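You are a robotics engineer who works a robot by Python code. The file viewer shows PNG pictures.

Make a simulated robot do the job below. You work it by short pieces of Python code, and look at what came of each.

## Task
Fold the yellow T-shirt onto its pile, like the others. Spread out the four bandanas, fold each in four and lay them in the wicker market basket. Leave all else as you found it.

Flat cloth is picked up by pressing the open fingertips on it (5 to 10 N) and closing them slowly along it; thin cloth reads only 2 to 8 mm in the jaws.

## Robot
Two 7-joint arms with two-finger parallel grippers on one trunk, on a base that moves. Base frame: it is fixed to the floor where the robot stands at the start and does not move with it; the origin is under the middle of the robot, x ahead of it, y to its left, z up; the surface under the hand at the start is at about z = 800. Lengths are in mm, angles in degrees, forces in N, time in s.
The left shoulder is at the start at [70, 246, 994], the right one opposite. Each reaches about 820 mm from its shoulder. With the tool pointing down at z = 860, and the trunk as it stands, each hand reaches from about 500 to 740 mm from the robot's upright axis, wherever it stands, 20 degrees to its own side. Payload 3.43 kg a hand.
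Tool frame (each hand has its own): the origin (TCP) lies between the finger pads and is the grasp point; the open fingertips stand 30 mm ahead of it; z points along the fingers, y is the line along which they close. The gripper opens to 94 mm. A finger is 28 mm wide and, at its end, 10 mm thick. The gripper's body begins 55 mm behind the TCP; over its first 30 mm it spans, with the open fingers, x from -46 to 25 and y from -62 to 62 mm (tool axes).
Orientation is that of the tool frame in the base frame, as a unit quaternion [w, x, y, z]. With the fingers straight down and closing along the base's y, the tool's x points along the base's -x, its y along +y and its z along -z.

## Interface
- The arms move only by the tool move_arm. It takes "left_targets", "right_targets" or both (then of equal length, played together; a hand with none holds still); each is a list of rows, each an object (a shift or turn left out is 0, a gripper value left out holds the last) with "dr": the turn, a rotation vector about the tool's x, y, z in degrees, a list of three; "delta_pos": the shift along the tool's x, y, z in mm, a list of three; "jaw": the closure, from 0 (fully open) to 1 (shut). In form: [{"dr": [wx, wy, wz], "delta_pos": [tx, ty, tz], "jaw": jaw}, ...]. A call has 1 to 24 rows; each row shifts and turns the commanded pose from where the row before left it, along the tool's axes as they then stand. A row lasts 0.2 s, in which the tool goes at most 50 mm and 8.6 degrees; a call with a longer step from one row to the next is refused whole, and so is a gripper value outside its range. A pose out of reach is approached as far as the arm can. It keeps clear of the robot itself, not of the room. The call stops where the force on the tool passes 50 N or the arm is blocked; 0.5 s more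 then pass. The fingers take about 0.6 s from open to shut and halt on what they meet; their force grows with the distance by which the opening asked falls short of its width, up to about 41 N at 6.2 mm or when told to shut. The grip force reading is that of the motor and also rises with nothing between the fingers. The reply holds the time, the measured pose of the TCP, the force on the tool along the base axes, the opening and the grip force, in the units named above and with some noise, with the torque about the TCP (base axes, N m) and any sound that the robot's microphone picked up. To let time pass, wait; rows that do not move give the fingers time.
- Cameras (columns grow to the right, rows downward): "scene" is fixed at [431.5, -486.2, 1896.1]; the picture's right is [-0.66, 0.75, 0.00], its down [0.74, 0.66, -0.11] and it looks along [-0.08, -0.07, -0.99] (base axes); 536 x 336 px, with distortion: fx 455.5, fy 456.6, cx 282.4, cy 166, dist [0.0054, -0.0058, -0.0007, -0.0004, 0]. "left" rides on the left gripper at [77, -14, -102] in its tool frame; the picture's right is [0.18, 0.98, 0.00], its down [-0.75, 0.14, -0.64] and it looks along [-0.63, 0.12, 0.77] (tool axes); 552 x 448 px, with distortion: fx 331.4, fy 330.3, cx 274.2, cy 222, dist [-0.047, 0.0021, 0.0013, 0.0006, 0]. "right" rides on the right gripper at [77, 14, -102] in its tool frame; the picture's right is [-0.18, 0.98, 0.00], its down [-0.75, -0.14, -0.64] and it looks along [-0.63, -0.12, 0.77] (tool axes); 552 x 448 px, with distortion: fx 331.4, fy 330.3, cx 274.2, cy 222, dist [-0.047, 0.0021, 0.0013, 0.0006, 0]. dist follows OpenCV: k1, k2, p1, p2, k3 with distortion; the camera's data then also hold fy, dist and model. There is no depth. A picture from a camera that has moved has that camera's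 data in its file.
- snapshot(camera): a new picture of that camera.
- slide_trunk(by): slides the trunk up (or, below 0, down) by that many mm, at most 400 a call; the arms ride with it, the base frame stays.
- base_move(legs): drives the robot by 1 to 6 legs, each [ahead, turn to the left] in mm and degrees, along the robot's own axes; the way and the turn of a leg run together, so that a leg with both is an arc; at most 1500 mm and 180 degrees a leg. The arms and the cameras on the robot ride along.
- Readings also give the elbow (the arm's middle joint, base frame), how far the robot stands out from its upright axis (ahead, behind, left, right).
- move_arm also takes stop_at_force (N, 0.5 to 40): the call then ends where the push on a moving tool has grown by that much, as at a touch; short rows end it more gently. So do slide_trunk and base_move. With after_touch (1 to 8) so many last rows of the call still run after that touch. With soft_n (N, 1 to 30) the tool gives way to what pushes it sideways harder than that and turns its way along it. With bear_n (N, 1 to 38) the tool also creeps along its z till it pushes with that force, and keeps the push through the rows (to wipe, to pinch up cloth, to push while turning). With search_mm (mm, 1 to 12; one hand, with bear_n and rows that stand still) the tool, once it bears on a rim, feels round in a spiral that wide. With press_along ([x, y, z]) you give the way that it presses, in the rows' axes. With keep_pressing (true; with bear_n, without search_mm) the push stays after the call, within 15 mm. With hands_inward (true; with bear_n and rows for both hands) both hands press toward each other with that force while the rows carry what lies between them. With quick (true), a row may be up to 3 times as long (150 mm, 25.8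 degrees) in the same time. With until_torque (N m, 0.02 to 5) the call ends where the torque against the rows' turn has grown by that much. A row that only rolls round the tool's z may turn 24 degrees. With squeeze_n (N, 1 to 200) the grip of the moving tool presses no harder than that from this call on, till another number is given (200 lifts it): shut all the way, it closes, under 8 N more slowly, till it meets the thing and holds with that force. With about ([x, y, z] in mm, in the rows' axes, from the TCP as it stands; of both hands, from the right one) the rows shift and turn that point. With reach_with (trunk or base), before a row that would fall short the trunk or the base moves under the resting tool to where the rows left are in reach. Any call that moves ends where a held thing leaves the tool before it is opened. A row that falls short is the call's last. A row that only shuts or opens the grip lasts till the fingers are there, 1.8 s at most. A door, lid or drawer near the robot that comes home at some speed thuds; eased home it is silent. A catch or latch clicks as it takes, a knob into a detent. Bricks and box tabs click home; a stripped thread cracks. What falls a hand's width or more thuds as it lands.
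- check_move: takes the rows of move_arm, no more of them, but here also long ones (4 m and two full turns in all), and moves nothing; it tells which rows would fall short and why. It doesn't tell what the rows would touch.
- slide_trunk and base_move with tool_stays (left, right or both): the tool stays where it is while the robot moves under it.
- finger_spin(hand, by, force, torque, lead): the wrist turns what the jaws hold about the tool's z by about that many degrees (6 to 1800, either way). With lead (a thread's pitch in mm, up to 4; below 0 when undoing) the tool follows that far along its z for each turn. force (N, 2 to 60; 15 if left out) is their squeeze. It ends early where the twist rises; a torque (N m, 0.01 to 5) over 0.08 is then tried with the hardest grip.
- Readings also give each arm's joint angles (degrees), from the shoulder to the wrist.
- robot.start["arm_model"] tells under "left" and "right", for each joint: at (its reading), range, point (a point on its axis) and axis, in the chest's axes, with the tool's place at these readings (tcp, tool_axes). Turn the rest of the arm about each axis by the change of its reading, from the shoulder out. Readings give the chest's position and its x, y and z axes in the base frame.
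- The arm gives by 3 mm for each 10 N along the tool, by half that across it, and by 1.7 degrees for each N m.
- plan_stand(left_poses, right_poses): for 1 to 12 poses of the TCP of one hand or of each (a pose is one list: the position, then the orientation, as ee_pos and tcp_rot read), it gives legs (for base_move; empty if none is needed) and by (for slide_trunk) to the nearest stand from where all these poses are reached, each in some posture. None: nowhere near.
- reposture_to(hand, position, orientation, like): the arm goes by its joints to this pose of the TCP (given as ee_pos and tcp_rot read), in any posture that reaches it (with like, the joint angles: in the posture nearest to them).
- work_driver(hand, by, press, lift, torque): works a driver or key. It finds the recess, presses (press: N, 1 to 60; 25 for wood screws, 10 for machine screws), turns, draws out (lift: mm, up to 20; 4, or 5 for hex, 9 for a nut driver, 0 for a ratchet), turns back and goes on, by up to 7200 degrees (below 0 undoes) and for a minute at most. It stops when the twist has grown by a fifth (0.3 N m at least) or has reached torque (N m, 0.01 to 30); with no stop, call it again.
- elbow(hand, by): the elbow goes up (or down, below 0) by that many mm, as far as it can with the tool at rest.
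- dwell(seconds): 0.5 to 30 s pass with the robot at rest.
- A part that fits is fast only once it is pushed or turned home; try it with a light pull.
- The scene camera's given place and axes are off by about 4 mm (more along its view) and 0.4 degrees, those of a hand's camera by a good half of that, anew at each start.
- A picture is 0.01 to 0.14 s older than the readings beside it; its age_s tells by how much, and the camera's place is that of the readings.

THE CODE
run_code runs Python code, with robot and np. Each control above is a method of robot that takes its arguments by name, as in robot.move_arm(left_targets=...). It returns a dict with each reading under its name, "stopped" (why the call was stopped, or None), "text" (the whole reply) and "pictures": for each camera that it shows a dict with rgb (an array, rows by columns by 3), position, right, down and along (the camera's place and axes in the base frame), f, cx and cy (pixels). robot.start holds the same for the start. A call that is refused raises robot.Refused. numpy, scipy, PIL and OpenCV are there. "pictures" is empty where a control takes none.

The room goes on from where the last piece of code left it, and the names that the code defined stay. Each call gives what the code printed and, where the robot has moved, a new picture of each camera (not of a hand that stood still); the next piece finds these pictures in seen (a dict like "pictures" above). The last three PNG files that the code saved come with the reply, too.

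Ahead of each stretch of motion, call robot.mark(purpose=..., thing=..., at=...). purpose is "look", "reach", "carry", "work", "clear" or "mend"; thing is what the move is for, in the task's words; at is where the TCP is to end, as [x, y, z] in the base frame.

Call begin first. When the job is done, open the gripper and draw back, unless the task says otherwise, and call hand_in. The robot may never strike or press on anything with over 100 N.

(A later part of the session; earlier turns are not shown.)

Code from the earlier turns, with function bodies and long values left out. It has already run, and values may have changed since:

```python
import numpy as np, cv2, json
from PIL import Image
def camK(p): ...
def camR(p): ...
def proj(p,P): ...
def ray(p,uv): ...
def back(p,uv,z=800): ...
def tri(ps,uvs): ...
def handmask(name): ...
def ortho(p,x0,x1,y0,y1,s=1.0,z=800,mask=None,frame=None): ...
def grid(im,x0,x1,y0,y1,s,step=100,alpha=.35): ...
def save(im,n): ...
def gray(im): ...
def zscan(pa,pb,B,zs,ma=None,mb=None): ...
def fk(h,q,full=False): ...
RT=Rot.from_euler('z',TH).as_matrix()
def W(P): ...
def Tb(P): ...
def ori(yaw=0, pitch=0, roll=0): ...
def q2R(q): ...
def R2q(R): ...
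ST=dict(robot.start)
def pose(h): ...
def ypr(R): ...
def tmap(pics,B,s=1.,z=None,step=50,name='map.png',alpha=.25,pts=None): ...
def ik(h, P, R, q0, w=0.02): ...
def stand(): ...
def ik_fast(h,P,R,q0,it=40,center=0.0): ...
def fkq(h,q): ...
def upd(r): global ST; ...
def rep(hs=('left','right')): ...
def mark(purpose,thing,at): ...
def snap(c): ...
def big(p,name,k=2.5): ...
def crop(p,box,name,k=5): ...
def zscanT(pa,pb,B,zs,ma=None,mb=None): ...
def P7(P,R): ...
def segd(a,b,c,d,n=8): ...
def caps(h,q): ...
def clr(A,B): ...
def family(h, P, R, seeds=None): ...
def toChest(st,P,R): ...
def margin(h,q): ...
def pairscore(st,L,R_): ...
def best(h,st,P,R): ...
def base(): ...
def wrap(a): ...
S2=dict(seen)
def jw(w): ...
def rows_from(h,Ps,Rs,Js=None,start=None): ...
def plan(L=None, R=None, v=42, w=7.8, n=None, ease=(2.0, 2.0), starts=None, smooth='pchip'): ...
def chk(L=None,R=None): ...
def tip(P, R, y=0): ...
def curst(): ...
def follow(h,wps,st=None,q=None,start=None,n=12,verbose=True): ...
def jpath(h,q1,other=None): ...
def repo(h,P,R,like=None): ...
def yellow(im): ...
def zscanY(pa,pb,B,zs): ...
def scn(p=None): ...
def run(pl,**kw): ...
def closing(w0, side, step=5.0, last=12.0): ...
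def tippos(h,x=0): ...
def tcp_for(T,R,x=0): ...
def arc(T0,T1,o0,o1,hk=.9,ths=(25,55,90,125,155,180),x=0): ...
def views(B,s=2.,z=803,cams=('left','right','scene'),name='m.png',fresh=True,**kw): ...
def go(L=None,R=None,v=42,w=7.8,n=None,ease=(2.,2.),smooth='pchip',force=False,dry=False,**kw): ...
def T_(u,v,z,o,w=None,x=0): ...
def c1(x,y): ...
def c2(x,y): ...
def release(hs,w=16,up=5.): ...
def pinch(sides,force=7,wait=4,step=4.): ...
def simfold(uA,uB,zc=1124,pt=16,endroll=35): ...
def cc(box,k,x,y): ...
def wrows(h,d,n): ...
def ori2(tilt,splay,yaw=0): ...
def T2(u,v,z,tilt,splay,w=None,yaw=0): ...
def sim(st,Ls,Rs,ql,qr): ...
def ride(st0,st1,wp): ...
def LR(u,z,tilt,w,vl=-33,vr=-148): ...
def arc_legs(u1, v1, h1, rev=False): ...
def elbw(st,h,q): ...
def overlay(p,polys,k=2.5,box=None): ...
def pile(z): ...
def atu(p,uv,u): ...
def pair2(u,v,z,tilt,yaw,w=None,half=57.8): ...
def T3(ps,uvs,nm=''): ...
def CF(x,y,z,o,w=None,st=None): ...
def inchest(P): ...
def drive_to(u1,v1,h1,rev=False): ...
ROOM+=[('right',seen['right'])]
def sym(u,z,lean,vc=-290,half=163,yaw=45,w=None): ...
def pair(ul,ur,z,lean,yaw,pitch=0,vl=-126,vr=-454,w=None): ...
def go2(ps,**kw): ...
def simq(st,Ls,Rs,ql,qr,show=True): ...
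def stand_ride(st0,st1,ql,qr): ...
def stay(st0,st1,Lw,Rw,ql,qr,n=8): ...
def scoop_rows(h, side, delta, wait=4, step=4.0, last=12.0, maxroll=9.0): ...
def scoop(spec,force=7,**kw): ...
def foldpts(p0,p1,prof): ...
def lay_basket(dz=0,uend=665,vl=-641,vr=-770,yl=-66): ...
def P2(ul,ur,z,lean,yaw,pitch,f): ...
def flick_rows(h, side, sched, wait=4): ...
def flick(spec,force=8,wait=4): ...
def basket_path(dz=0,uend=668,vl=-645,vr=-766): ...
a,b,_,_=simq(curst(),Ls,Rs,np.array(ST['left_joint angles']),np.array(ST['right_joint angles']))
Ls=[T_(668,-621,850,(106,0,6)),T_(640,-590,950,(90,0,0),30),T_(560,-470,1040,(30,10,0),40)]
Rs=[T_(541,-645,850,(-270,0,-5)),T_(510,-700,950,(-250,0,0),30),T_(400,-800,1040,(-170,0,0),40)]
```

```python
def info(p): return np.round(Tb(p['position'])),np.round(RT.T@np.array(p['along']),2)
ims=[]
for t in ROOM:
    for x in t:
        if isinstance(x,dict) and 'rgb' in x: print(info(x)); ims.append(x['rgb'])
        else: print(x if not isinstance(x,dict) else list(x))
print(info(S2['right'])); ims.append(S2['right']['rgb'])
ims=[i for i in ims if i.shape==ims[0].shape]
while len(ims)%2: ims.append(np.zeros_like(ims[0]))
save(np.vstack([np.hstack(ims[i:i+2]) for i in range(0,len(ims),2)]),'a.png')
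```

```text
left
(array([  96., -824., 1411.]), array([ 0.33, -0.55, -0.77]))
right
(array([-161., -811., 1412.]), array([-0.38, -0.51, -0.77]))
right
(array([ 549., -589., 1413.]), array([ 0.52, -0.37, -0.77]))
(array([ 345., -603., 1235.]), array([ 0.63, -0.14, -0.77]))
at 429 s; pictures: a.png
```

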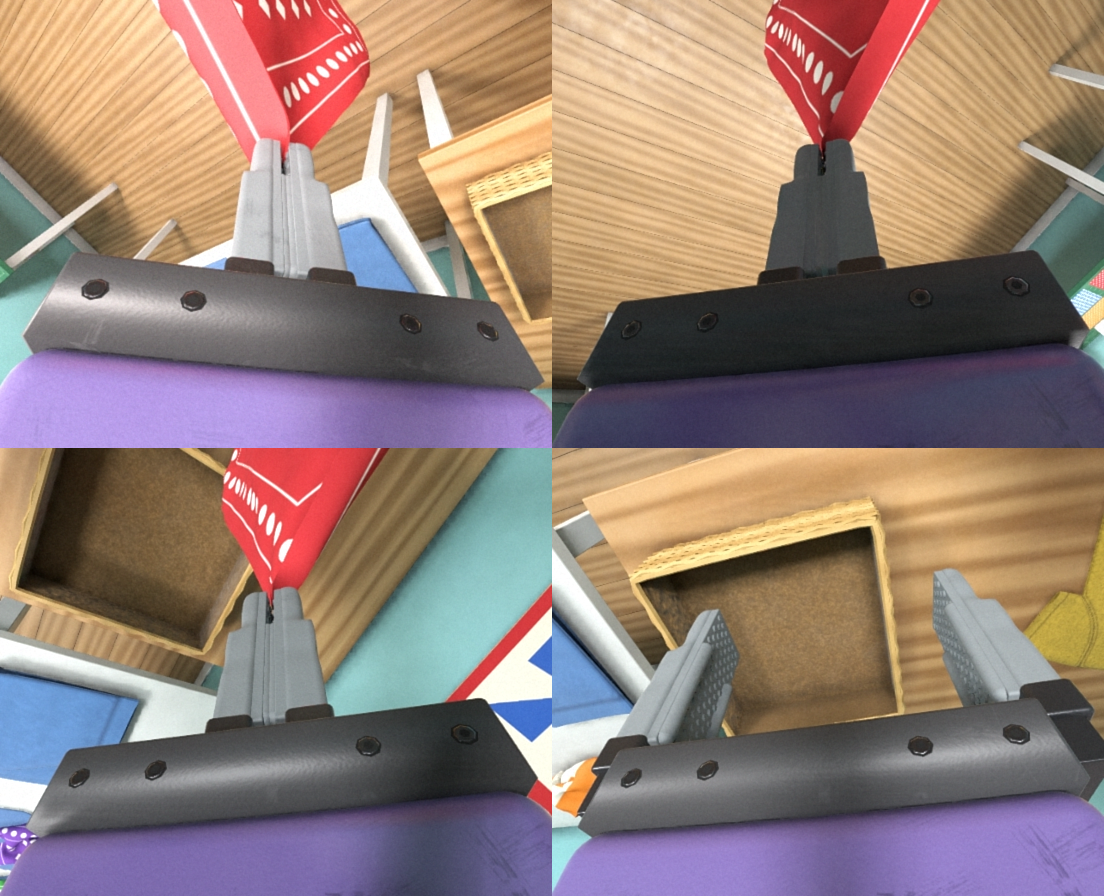

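```python
Ls=[T_(620,-560,1100,(35,10,0),60),T_(640,-600,1230,(-40,35,0),80)]
Rs=[T_(440,-830,1100,(-160,10,0),60),T_(440,-960,1230,(-62,36,0),80)]
simq(curst(),Ls,Rs,np.array(ST['left_joint angles']),np.array(ST['right_joint angles']))
mark('look','the other bandanas',[440,-940,1255])
go(Ls,Rs,ease=(1,2)); rep()
LOOK1=(snap('left'),snap('right'))
```

```text
[ 616. -563. 1130.] [124  19  66 103  85  97 -66] 0 | [ 445. -828. 1130.] [132  54  52 110  74 110 -44] 0 clr 134
[ 627. -589. 1255.] [ 140   27   70  114   74   83 -125] 0 | [ 432. -944. 1254.] [ 163   67   36  116   56   96 -143] 0 clr 246
left [ 625.3 -589.2 1254.7] [-40.1  35.1  -0.2] F [-0.9  0.3 -0.5] w 79.5 g 0.2 q [ 140   27   70  114   74   83 -125] elb [ 632. -198. 1450.]
right [ 431.5 -943.  1255.2] [-62.1  36.4   0.1] F [-2.1  0.2  0.2] w 78.8 g 0.0 q [ 156   70   45  116   50  101 -145] elb [  49. -846. 1346.]
chest [ 225.8 -346.5 1248.4] head -34.5 t 435.6
at 436 s; pictures: scene, right, left
```

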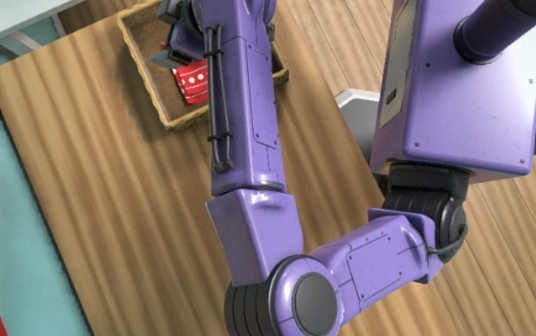

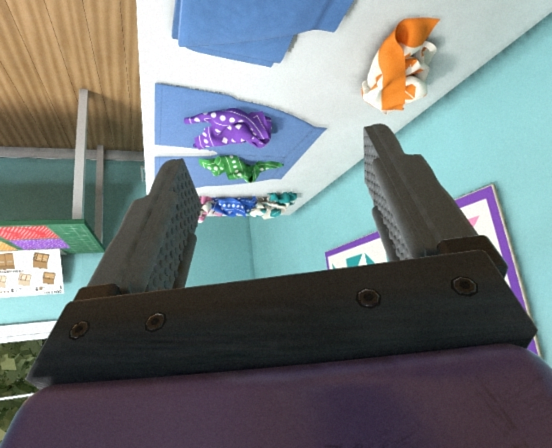

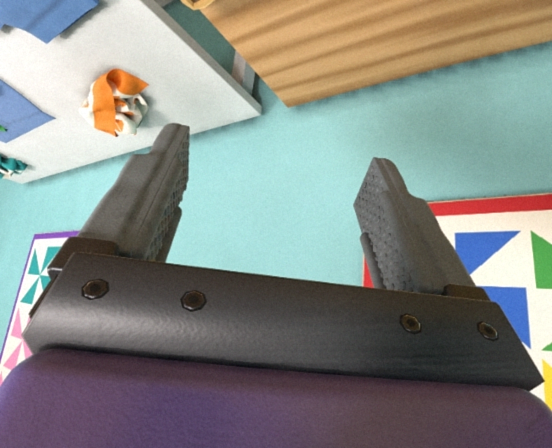

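```python
p=LOOK1[1]
im=Image.fromarray(p['rgb']).crop((140,90,340,240)).rotate(180).resize((1400,1050),Image.LANCZOS); im.save('a.png')
im=Image.fromarray(p['rgb']).crop((340,0,460,130)).rotate(180).resize((840,910),Image.LANCZOS); im.save('b.png')
P=T3(LOOK1,[(113,72),(405,20)],'orange top edge?')
for nm,uv in (('purple',(235,130)),('green',(235,168)),('blue',(232,207)),('teal',(280,202)),('pink',(205,210)),('orange',(400,70)),('front edge',(143,100)),('far corner',(293,215))): print(nm,np.round(Tb(back(p,uv,810))))
tmap([('right',p)],(300,1200,-2700,-900),0.7,z=800,name='c.png',alpha=.3,step=100)
```

```text
orange top edge? [  820.3 -1183.3   822.2] [1.9 1.9]
purple [[  607. -1625.   810.]]
green [[  664. -1876.   810.]]
blue [[  751. -2324.   810.]]
teal [[  971. -2248.   810.]]
pink [[  627. -2369.   810.]]
orange [[  917. -1311.   810.]]
front edge [[  369. -1525.   810.]]
far corner [[ 1134. -2475.   810.]]
at 436 s; pictures: a.png, b.png, c.png
```

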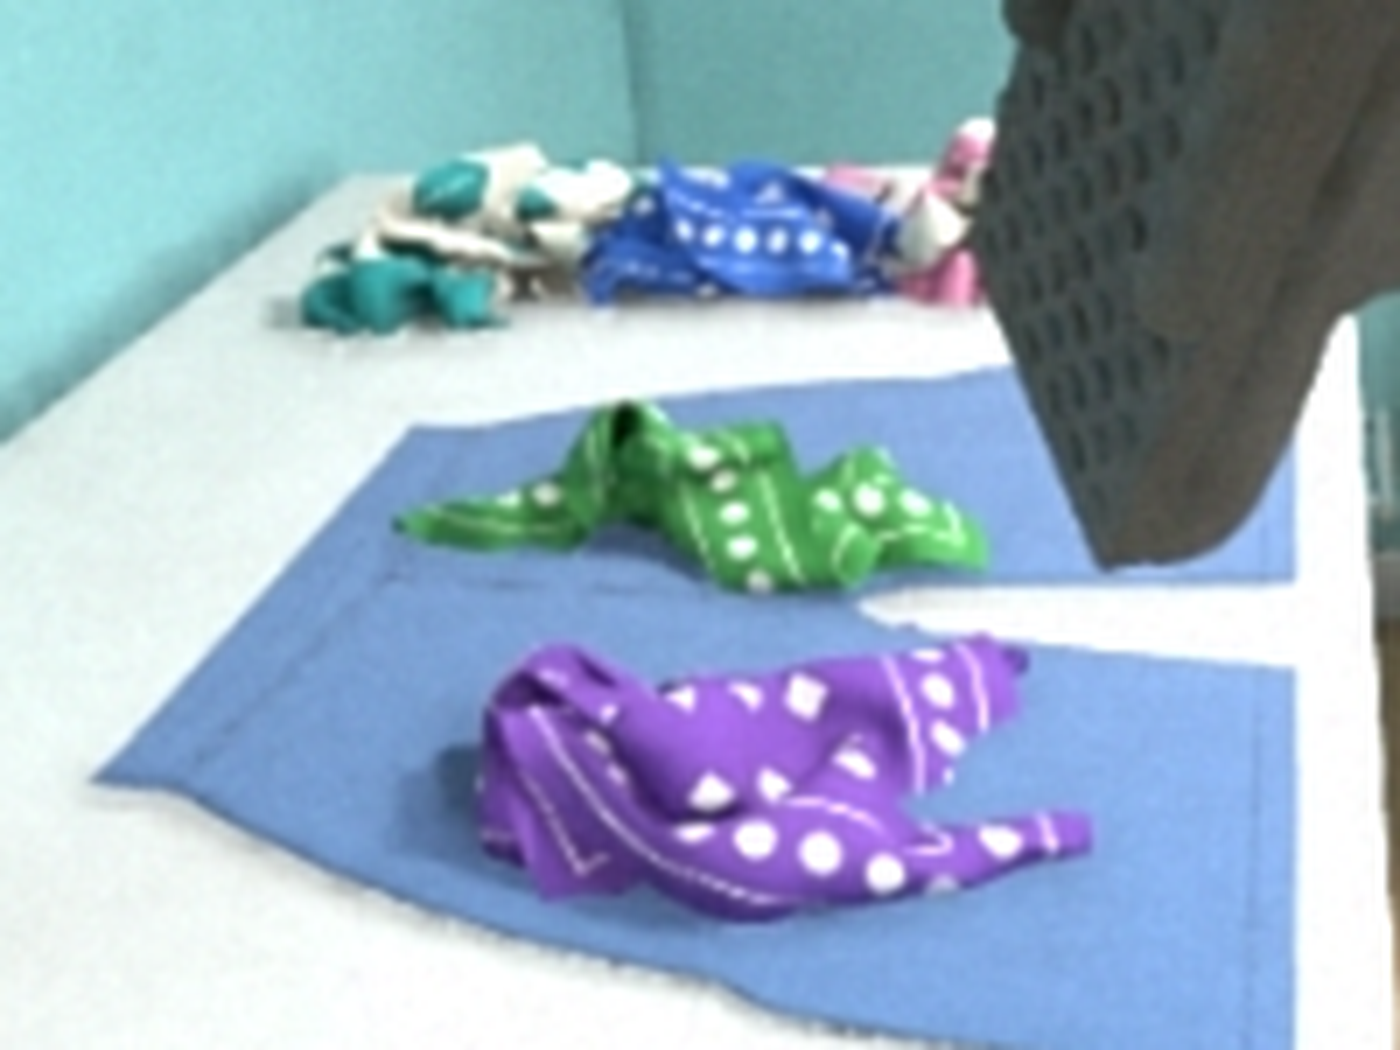

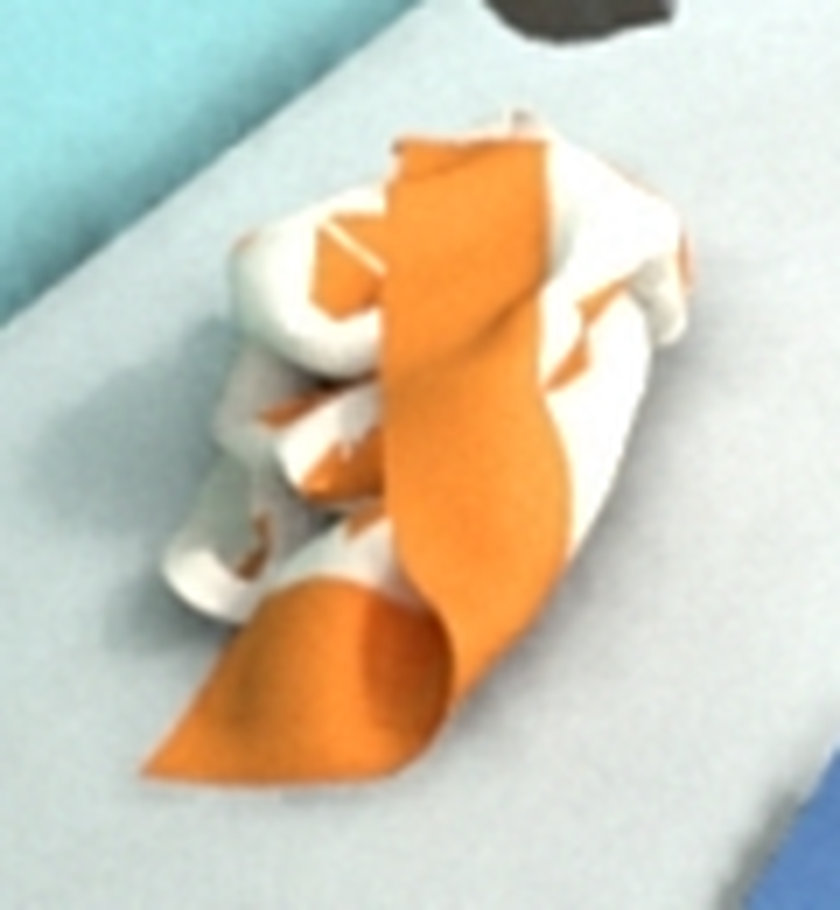

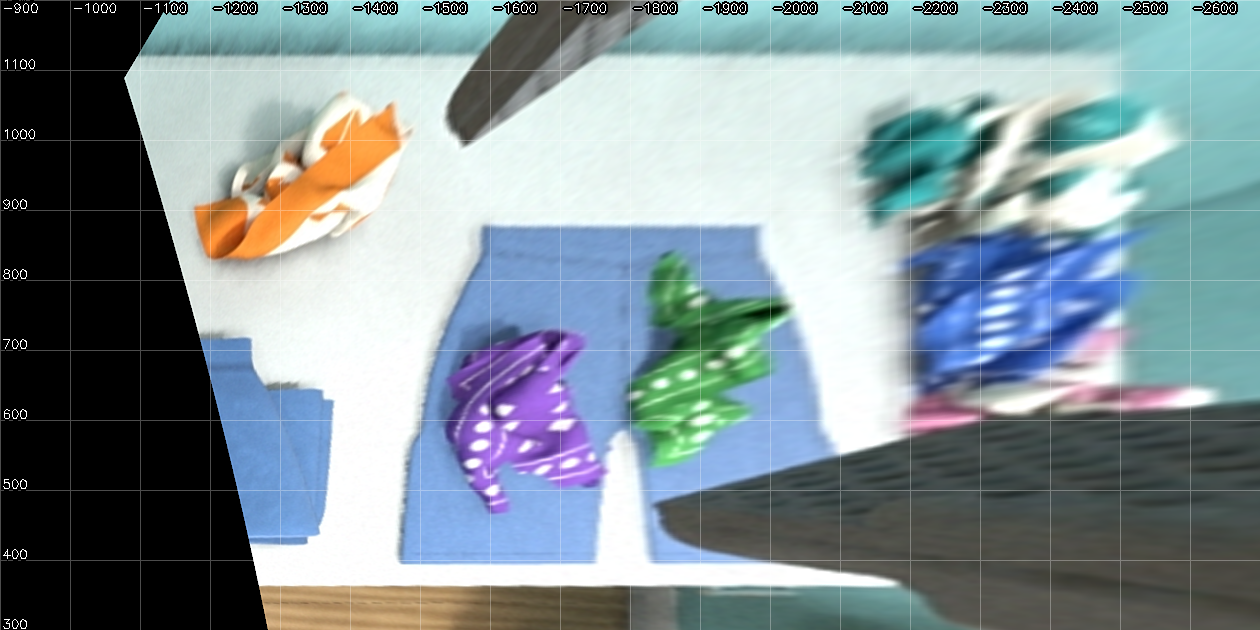

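```python
def simlegs(legs,st=None):
    u,v,h=base() if st is None else st
    for L,t in legs:
        a=np.radians(t); c=L if abs(t)<1e-3 else L*np.sin(a/2)/(a/2)
        u+=c*np.cos(np.radians(h)+a/2); v+=c*np.sin(np.radians(h)+a/2); h+=t
        print(round(u),round(v),round(h,1))
    return u,v,h
simlegs([[-200,-66],[1400,10.5],[255,90]])
mark('reach','purple and green bandanas',[600,-1620,1000])
r=upd(robot.base_move(legs=[[-200,-64.5],[1400,10]])); rep()
LOOK2=(snap('left'),snap('right'))
```

```text
155 -173 -100.6
25 -1565 -90.1
187 -1728 -0.1
left [  109.4 -2000.7  1255.2] [-93.1  35.1  -0. ] F [-0.5  0.7  0.3] w 79.5 g 0.0 q [ 140   27   70  114   74   83 -125] elb [  426. -1772.  1450.]
right [ -289.5 -2057.9  1255.7] [-1.151e+02  3.640e+01  1.000e-01] F [-0.9  1.5  0.3] w 78.8 g 0.2 q [ 156   70   45  116   50  101 -145] elb [ -442. -1694.  1346.]
chest [   63.6 -1535.5  1248.4] head -87.5 t 445.5
at 445 s; pictures: scene, right, left
```

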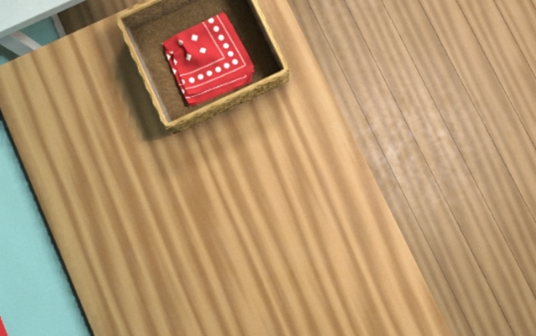

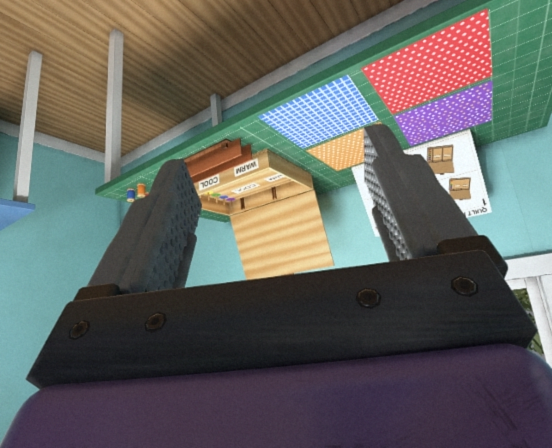

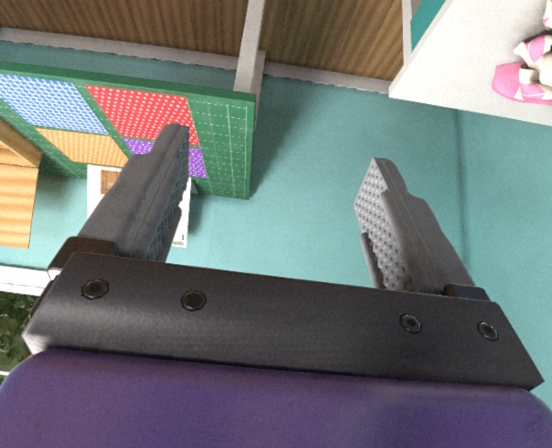

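```python
simlegs([[60,0],[208,87.5]])
r=upd(robot.base_move(legs=[[62,0],[212,86]])); rep()
LOOK3=(snap('left'),snap('right'))
Ls=[T_(600,-1590,1080,(0,0,0),70)]; Rs=[T_(680,-1870,1080,(0,0,0),70)]
simq(curst(),Ls,Rs,np.array(ST['left_joint angles']),np.array(ST['right_joint angles']))
go(Ls,Rs); rep()
LOOK4=(snap('left'),snap('right'))
```

```text
66 -1593 -87.3
203 -1723 0.2
left [  678.7 -1717.7  1255.3] [-6.3 35.1 -0.1] F [-0.8 -0.1 -0.4] w 79.5 g 0.1 q [ 140   27   70  114   74   83 -125] elb [  467. -1388.  1450.]
right [  713.4 -2119.   1255.3] [-28.3  36.4   0.1] F [-2.1 -0.4  0.2] w 78.8 g 0.0 q [ 156   70   45  116   50  101 -145] elb [  341. -2251.  1346.]
chest [  211.4 -1737.4  1248.4] head -0.7 t 450.3
[  600. -1590.  1110.] [ 131   48   57  127   86   89 -137] 0 | [  680. -1870.  1110.] [ 123   37   61  107   87   90 -147] 0 clr 155
left [  600.  -1589.8  1109.6] [-0.2  0.1  0.1] F [-0.2  0.6  0.7] w 69.6 g 0.1 q [ 132   48   57  127   86   89 -137] elb [  457. -1296.  1378.]
right [  679.7 -1869.   1109.6] [ 0. -0.  0.] F [-0.6 -0.4 -0.2] w 71.4 g 0.0 q [ 124   36   60  107   87   90 -147] elb [  492. -2137.  1374.]
chest [  211.7 -1737.1  1248.4] head -0.7 t 452.8
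at 453 s; pictures: scene, right, left
```

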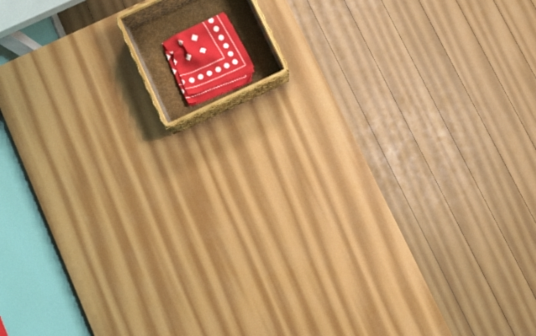

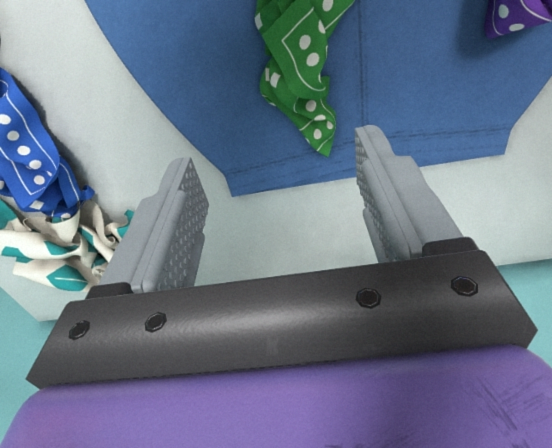

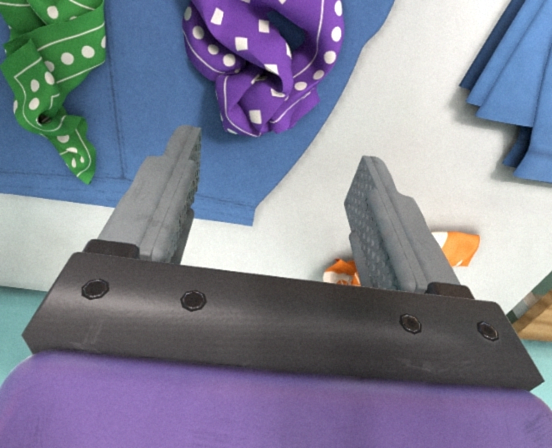

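```python
pl_,pr_=LOOK4
Image.fromarray(pl_['rgb']).crop((0,0,380,200)).rotate(180).resize((1520,800),Image.LANCZOS).save('a.png')
Image.fromarray(pr_['rgb']).crop((220,0,400,180)).rotate(180).resize((900,900),Image.LANCZOS).save('b.png')
print(T3(LOOK4,[(88,184),(329,156)],'green far tip'))
print(T3(LOOK4,[(252,225),(506,155)],'shorts corner L'))
print(T3((LOOK1[1],pl_),[(327,128),(252,225)],'shorts corner L2'))
print(T3((LOOK1[1],pl_),[(283,165),(88,184)],'green tip 2'))
```

```text
green far tip [  829.8 -1822.8   812.6] [0.8 0.8]
[  829.82505828 -1822.83961724   812.62798582]
shorts corner L [  876.  -1576.1   802.3] [2.3 2.3]
[  875.96884301 -1576.14655981   802.28029747]
shorts corner L2 [  869.6 -1577.    807.9] [1.1 1.1]
[  869.63011066 -1577.03114113   807.85149569]
green tip 2 [  823.8 -1819.7   818. ] [0.8 0.8]
[  823.79179814 -1819.7137041    817.98922279]
at 453 s; pictures: a.png, b.png
```

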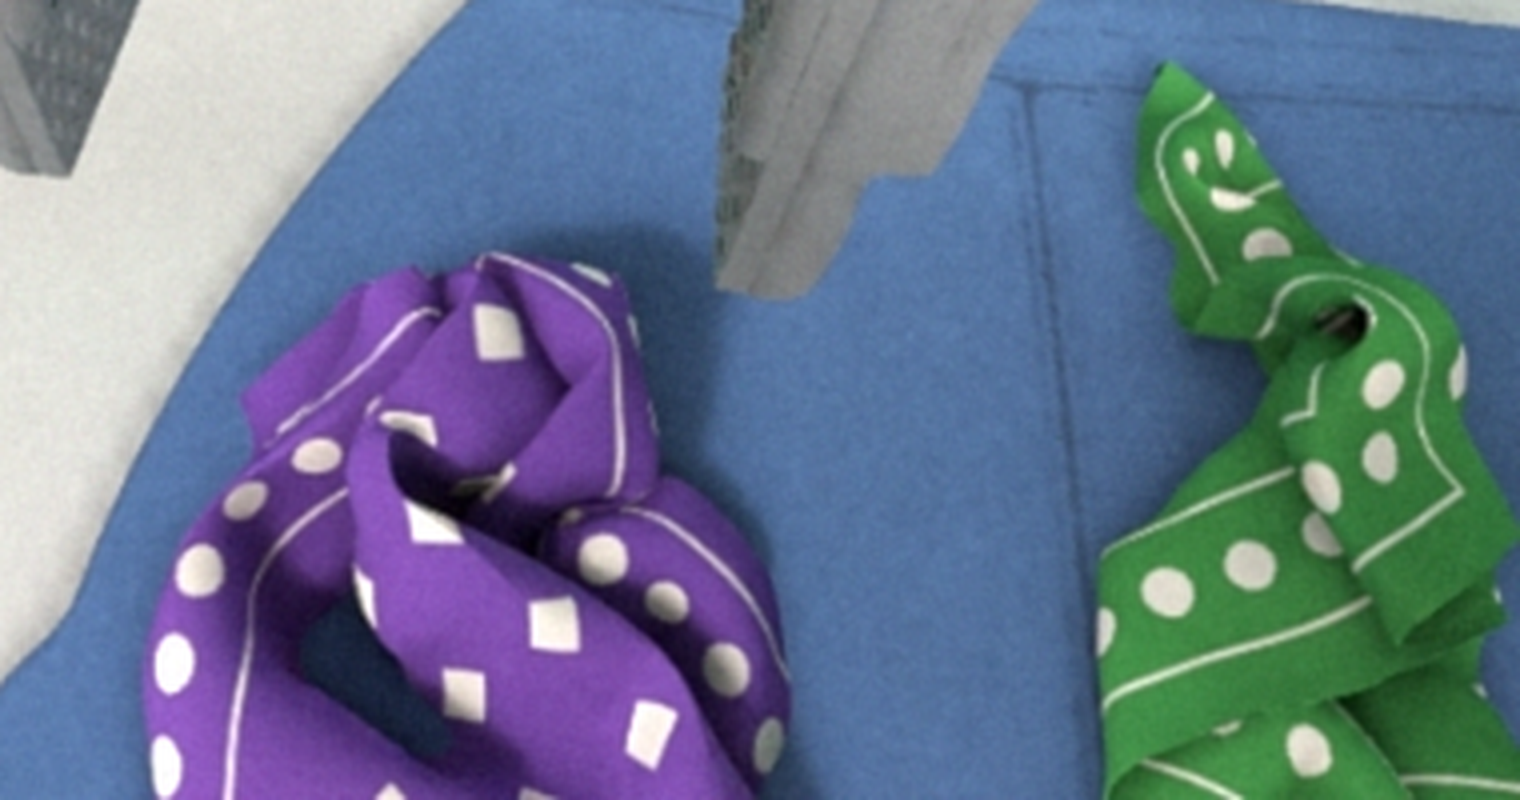

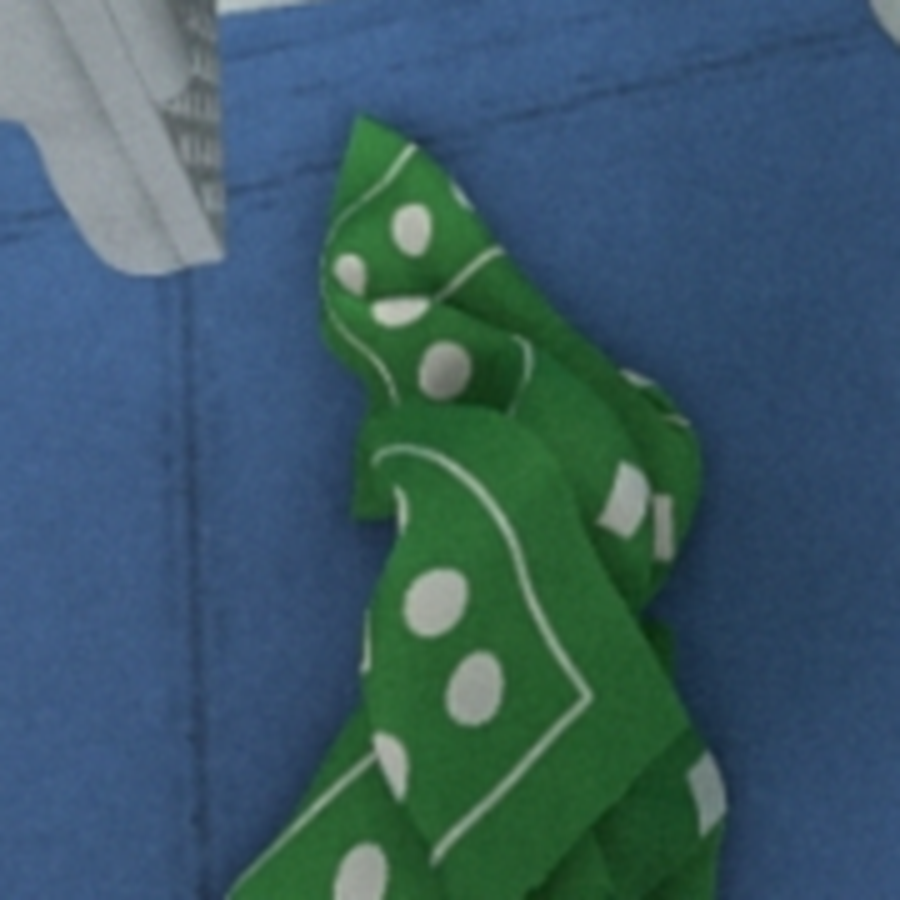

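```python
for nm,a,b in (('green white corner',(14.3,77),(282,40.6)),('green corner dot',(35,85.8),(305,42.4)),('green dot2',(34,104),(313,59.5)),('green line end',(41,58),(313,8)),('green tip',(-0.5,65),(261.6,35))):
    T3(LOOK4,[a,b],nm)
p1=LOOK1[1]
for nm,a,b in (('purple tip',(262.6,112),(318.8,100)),('purple dot',(232,120),(330,57)),('purple dot b',(222.7,118),(336.5,34))):
    T3((p1,pl_),[a,b],nm)
Image.fromarray(p1['rgb']).crop((175,100,285,160)).rotate(180).resize((1540,840),Image.LANCZOS).save('a.png')
tmap([('left',pl_)],(520,780,-1760,-1500),4,z=825,name='c.png',alpha=.3,step=20)
```

```text
green white corner [  671.5 -1860.6   849. ] [0.6 0.6]
green corner dot [  676.8 -1838.6   851.5] [0.5 0.5]
green dot2 [  690.  -1833.7   868.3] [0.4 0.4]
green line end [  648.3 -1827.3   847.5] [1.4 1.4]
green tip [  664.3 -1880.1   839.7] [0.6 0.6]
purple tip [  654.4 -1525.7   811.5] [1.5 1.5]
purple dot [  586.7 -1533.7   839.5] [10.8 10.8]
purple dot b [  564.3 -1532.8   836.1] [11.5 11.5]
at 453 s; pictures: a.png, c.png
```

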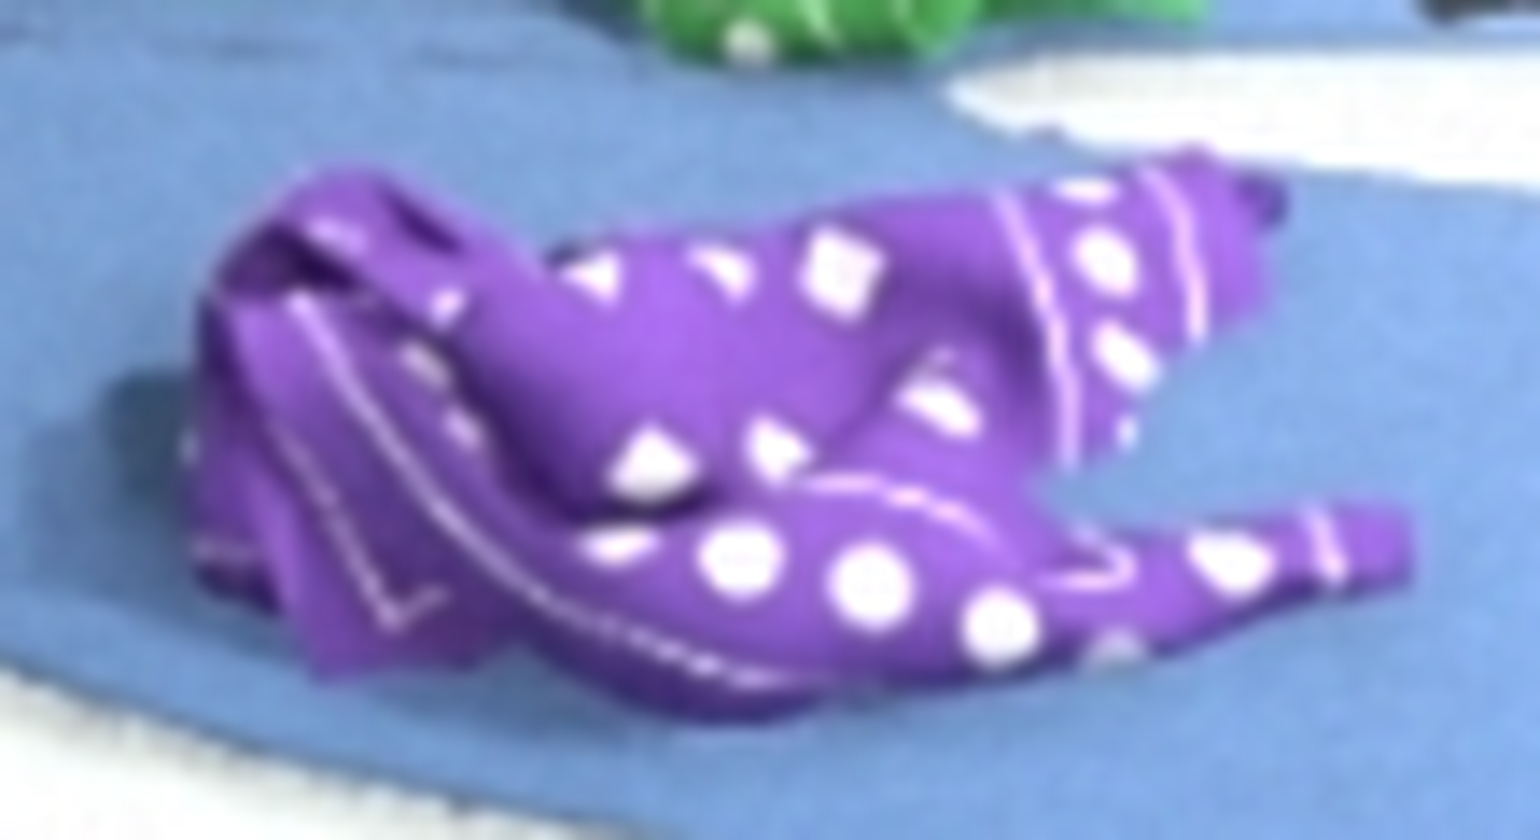

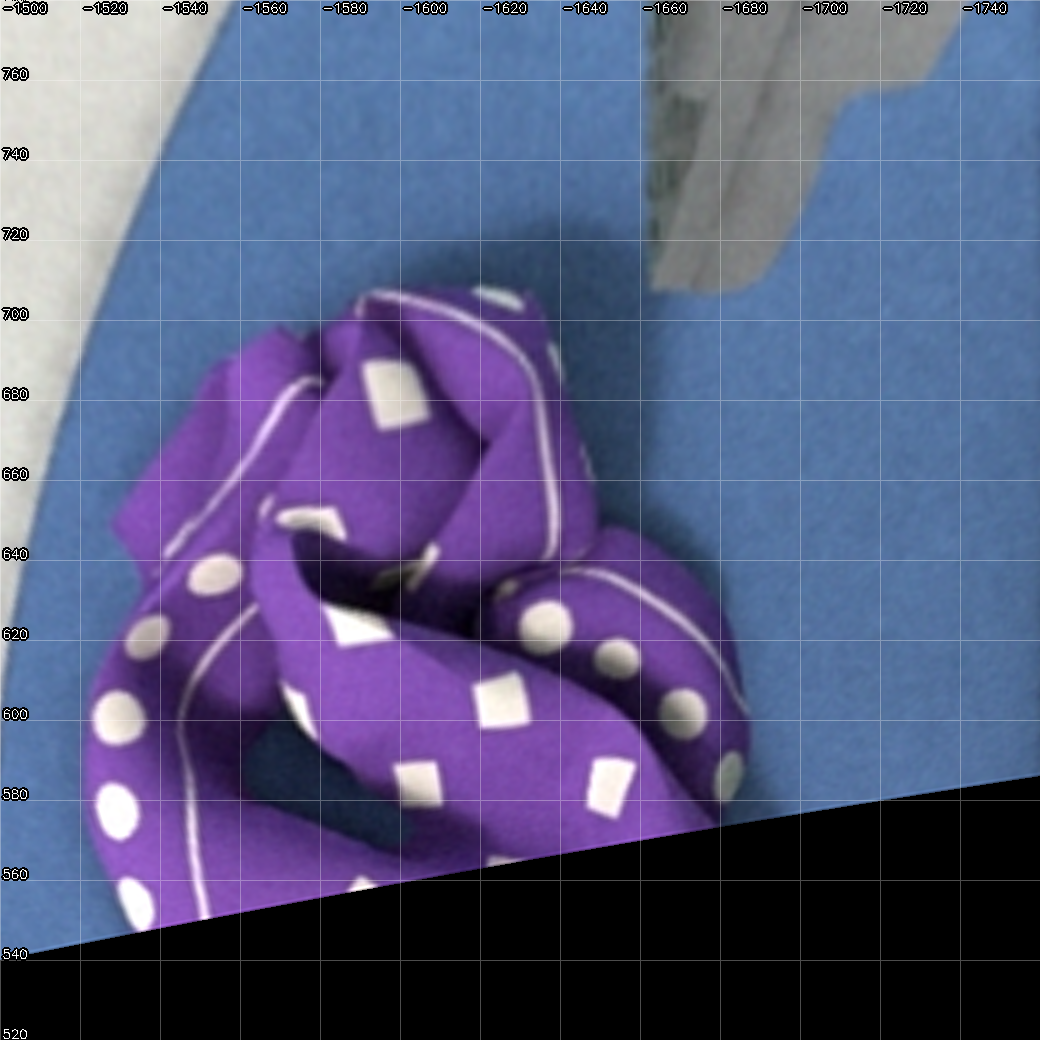

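```python
def along(wp,d): return (wp[0]+wp[1][:,2]*d,wp[1],wp[2])
Gg=T_(671.5,-1860,848,(-20,0,42),50)
Ls=[T_(500,-1560,940,(0,0,0),60)]; Rs=[along(Gg,-65)]
simq(curst(),Ls,Rs,np.array(ST['left_joint angles']),np.array(ST['right_joint angles']))
mark('reach','green bandana: corner',Gg[0])
go(Ls,Rs); rep()
LOOK5=(snap('left'),snap('right'))
tmap([('left',LOOK5[0])],(430,730,-1760,-1480),3.5,z=822,name='c.png',alpha=.3,step=20)
```

```text
[  500. -1560.   970.] [ 116   54   44  143   60   75 -116] 12 | [  650. -1920.   919.] [  87   69   60  116   98   28 -141] 0 clr 296
Traceback (most recent call last):
  File "code190", line 6, in <module>
    go(Ls,Rs); rep()
    ~~^^^^^^^
  File "code26", line 8, in go
    if 'every row is in reach' not in t and not force: raise RuntimeError(f'{N} rows: '+t)
                                                       ^^^^^^^^^^^^^^^^^^^^^^^^^^^^^^^^^^^
RuntimeError: 8 rows: left hand would fall short: row 7, 8 (row 7: joint 4 at its end (1 is at the shoulder); short by 20.0 mm and 0.0 degrees; the last pose is in reach with the trunk moved by -200.0 mm; with reach_with the robot looks for a place from which the rows are in reach)
at 453 s; pictures: scene
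```

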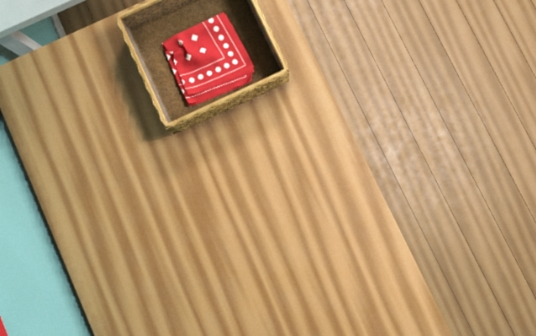

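```python
rep()
Ls=[T_(520,-1560,930,(0,-12,0),60)]; Rs=[along(Gg,-65)]
simq(curst(),Ls,Rs,np.array(ST['left_joint angles']),np.array(ST['right_joint angles']))
mark('reach','green bandana: corner',Gg[0])
go(Ls,Rs); rep()
LOOK5=(snap('left'),snap('right'))
tmap([('left',LOOK5[0])],(430,730,-1760,-1480),3.5,z=822,name='c.png',alpha=.3,step=20)
```

```text
left [  600.  -1589.8  1109.6] [-0.2  0.1  0.1] F [-0.2  0.6  0.7] w 69.6 g 0.1 q [ 132   48   57  127   86   89 -137] elb [  457. -1296.  1378.]
right [  679.7 -1869.   1109.6] [ 0. -0.  0.] F [-0.6 -0.4 -0.2] w 71.4 g 0.0 q [ 124   36   60  107   87   90 -147] elb [  492. -2137.  1374.]
chest [  211.7 -1737.1  1248.4] head -0.7 t 452.8
[  526. -1560.   959.] [ 115   51   44  133   76   75 -129] 0 | [  650. -1920.   919.] [  87   69   60  116   98   28 -141] 0 clr 294
left [  526.3 -1560.3   959.4] [  0.2 -12.   -0.1] F [0.7 0.2 0.3] w 61.4 g 0.0 q [ 115   51   44  133   76   75 -129] elb [  477. -1283.  1313.]
right [  649.7 -1920.    919.2] [-20.3  -0.1  42.1] F [-0.9  0.1 -1.4] w 49.6 g 0.1 q [  88   69   59  116   98   28 -141] elb [  402. -2247.  1229.]
chest [  211.7 -1736.9  1248.4] head -0.7 t 455.0
at 455 s; pictures: scene, right, left, c.png
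```

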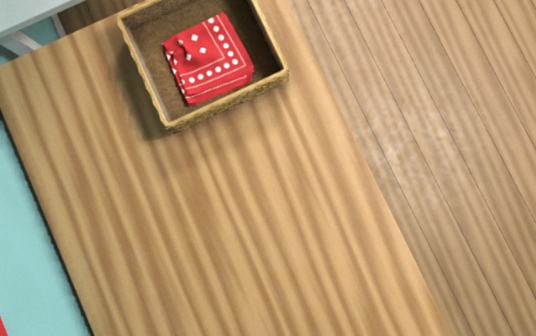

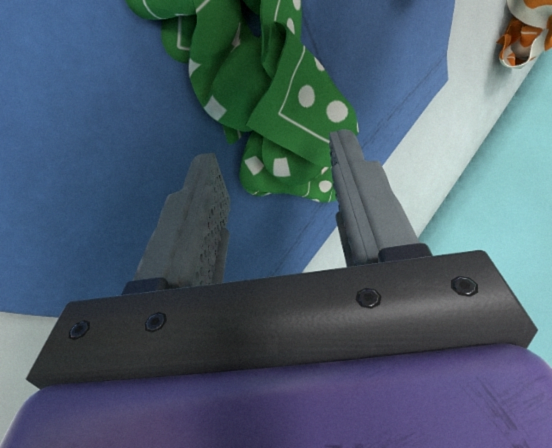

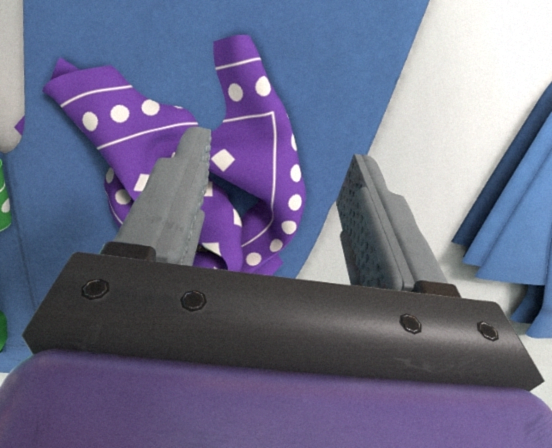

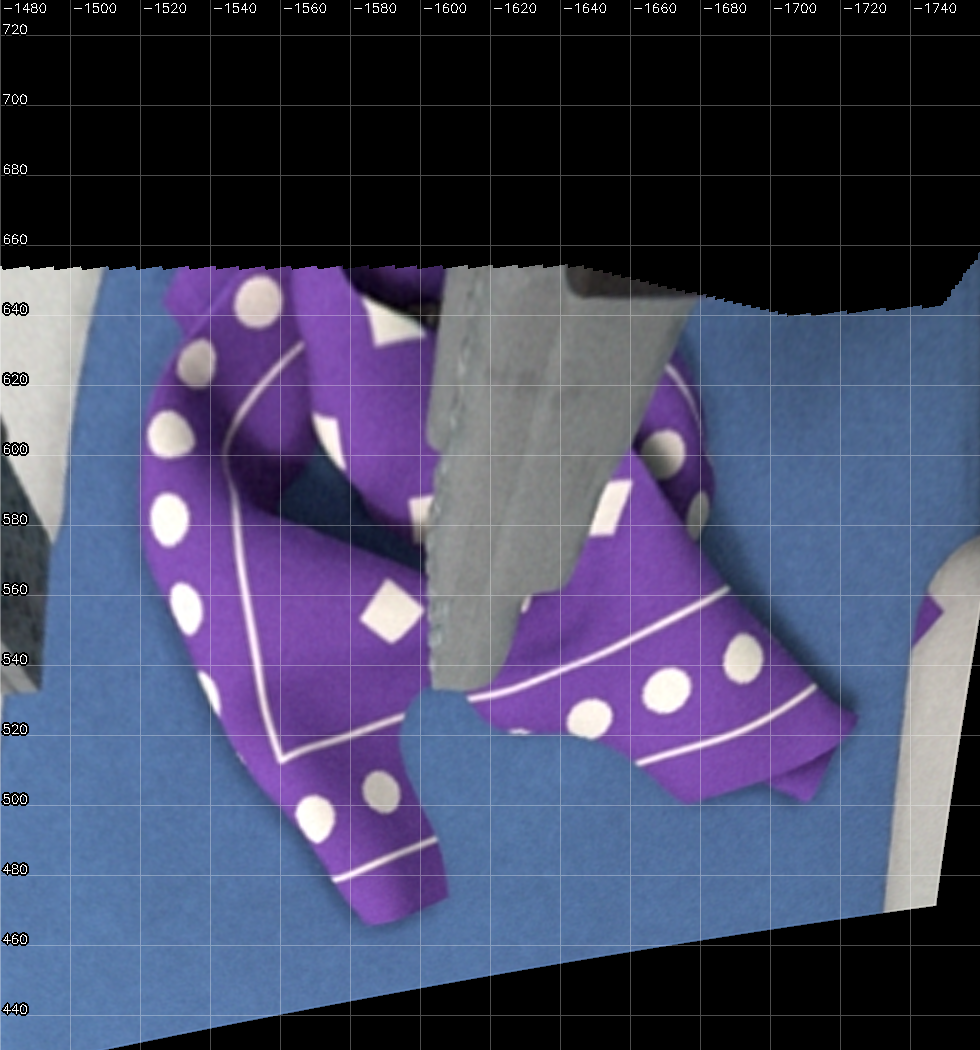

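```python
L5,R5=LOOK5
T3((LOOK4[1],R5),[(261.6,35),(248,124)],'green tip'); T3((LOOK4[1],R5),[(282,40.6),(279,114)],'green white corner')
T3((LOOK4[1],R5),[(258.8,21.5),(213.5,105)],'diamond beneath')
T3((LOOK1[1],L5),[(197,120),(262,87)],'purple dot 2'); T3((LOOK1[1],L5),[(184.3,121.5),(246,35)],'arm end'); T3((LOOK1[1],L5),[(204,119.5),(274,111)],'inner white corner')
T3((LOOK4[0],L5),[(336.5,34),(294.5,202)],'left dot'); 
crop(R5,(170,0,370,210),'a.png',k=5); crop(L5,(0,20,320,200),'b.png',k=4)
```

```text
green tip [  663.3 -1879.1   848.7] [0.2 0.2]
green white corner [  671.2 -1860.4   853.5] [0. 0.]
diamond beneath [  653.9 -1880.4   822.5] [1.2 1.2]
purple dot 2 [  496.2 -1570.7   822.5] [0.6 0.6]
arm end [  466.  -1586.9   819.5] [0. 0.]
inner white corner [  511.2 -1559.4   826.6] [0.1 0.1]
left dot [  576.  -1530.9   834.9] [0.1 0.1]
at 455 s; pictures: a.png, b.png
```

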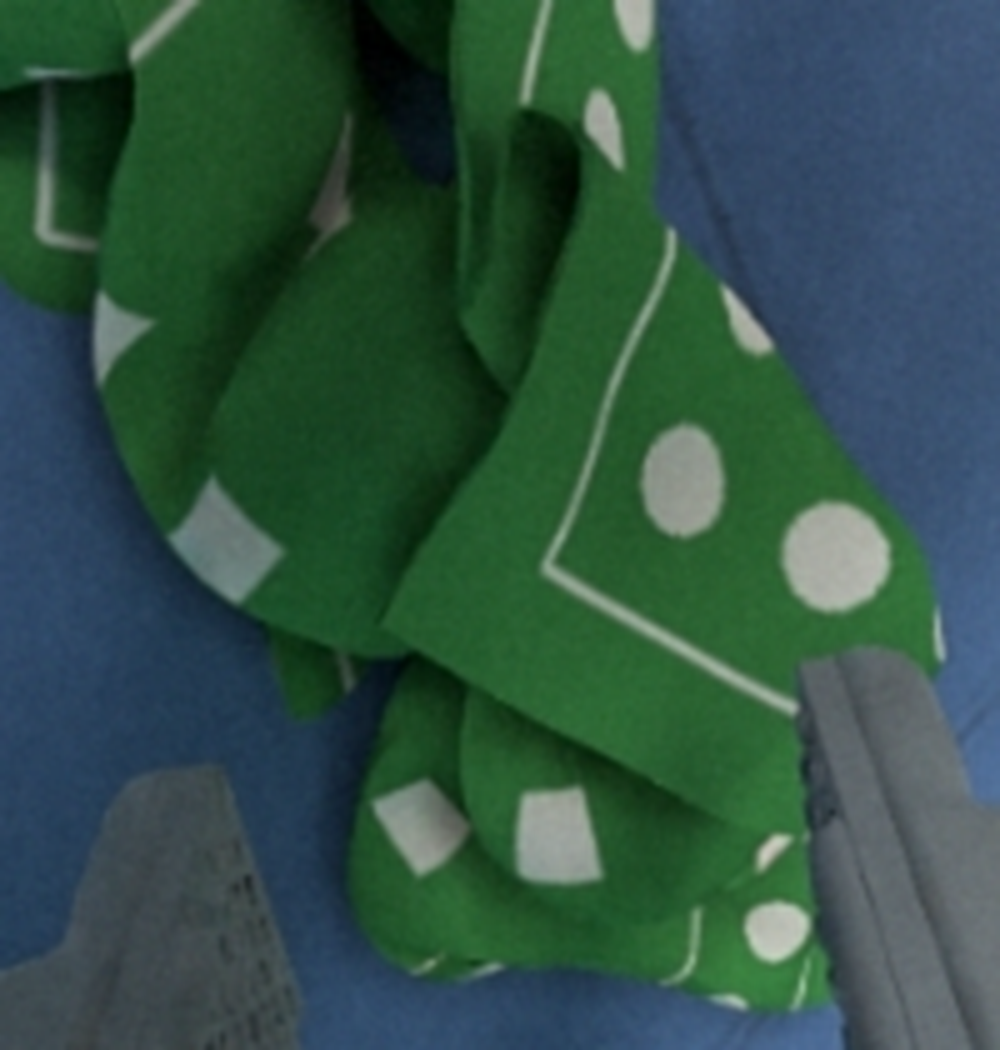

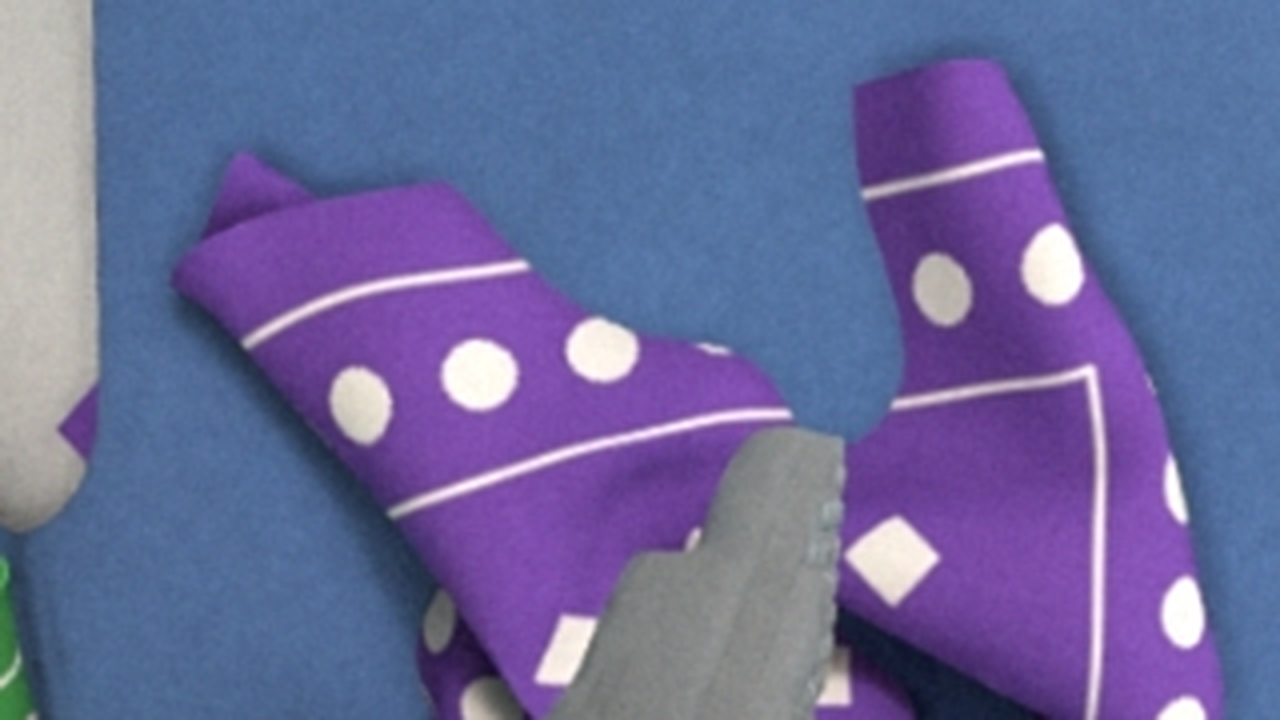

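```python
Gg=T_(671.3,-1860.3,853,(-21,0,42),44); Gp=T_(502,-1571,812.5,(30,0,0),56)
Ls=[T_(503,-1571,850,(28,-2,0),56),Gp]; Rs=[along(Gg,-22),Gg]
simq(curst(),Ls,Rs,np.array(ST['left_joint angles']),np.array(ST['right_joint angles']))
mark('reach','purple and green bandanas',Gp[0])
go(Ls,Rs,v=26,ease=(2,3)); rep()
A=(snap('left'),snap('right'))
r=run({'left':[{'jaw':jw(40)},{'jaw':jw(26)},{'jaw':jw(13)},{'jaw':1.},{}],'right':[{'jaw':jw(33)},{'jaw':jw(22)},{'jaw':jw(13)},{'jaw':1.},{}]}); rep()
```

```text
[  504. -1571.   880.] [100  48  42 135  47  66 -78] 0 | [  659. -1893.   892.] [  85   61   58  112   94   21 -131] 0 clr 267
[  502. -1571.   842.] [ 93  44  41 131  40  64 -71] 0 | [  664. -1879.   875.] [  83   57   58  109   93   19 -128] 0 clr 254
left [  501.9 -1571.5   842.2] [29.9 -0.  -0.2] F [0.1 0.5 0. ] w 55.5 g 0.1 q [ 93  44  41 131  40  64 -70] elb [  509. -1306.  1238.]
right [  664.3 -1879.1   874.9] [-20.8  -0.3  42. ] F [-1.4 -0.1 -1.6] w 43.7 g 0.0 q [  83   57   58  109   94   19 -129] elb [  452. -2214.  1210.]
chest [  211.9 -1736.8  1247.8] head -0.7 t 457.0
['left_mean force: [0.05, 0.17, 0.28]', 'right_mean force: [-1.25, 0.53, -1.78]']
left [  502.3 -1571.6   843. ] [29.9 -0.  -0.2] F [-0.1  0.1  0.8] w 1.9 g 41.4 q [ 94  44  41 131  40  64 -70] elb [  509. -1306.  1239.]
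right [  663.8 -1878.8   875.5] [-20.8  -0.3  42. ] F [-1.5  0.4 -1.7] w 1.9 g 41.6 q [  83   57   58  109   94   19 -129] elb [  451. -2216.  1211.]
chest [  211.7 -1736.9  1247.8] head -0.7 t 459.0
at 459 s; pictures: scene, right, left
```

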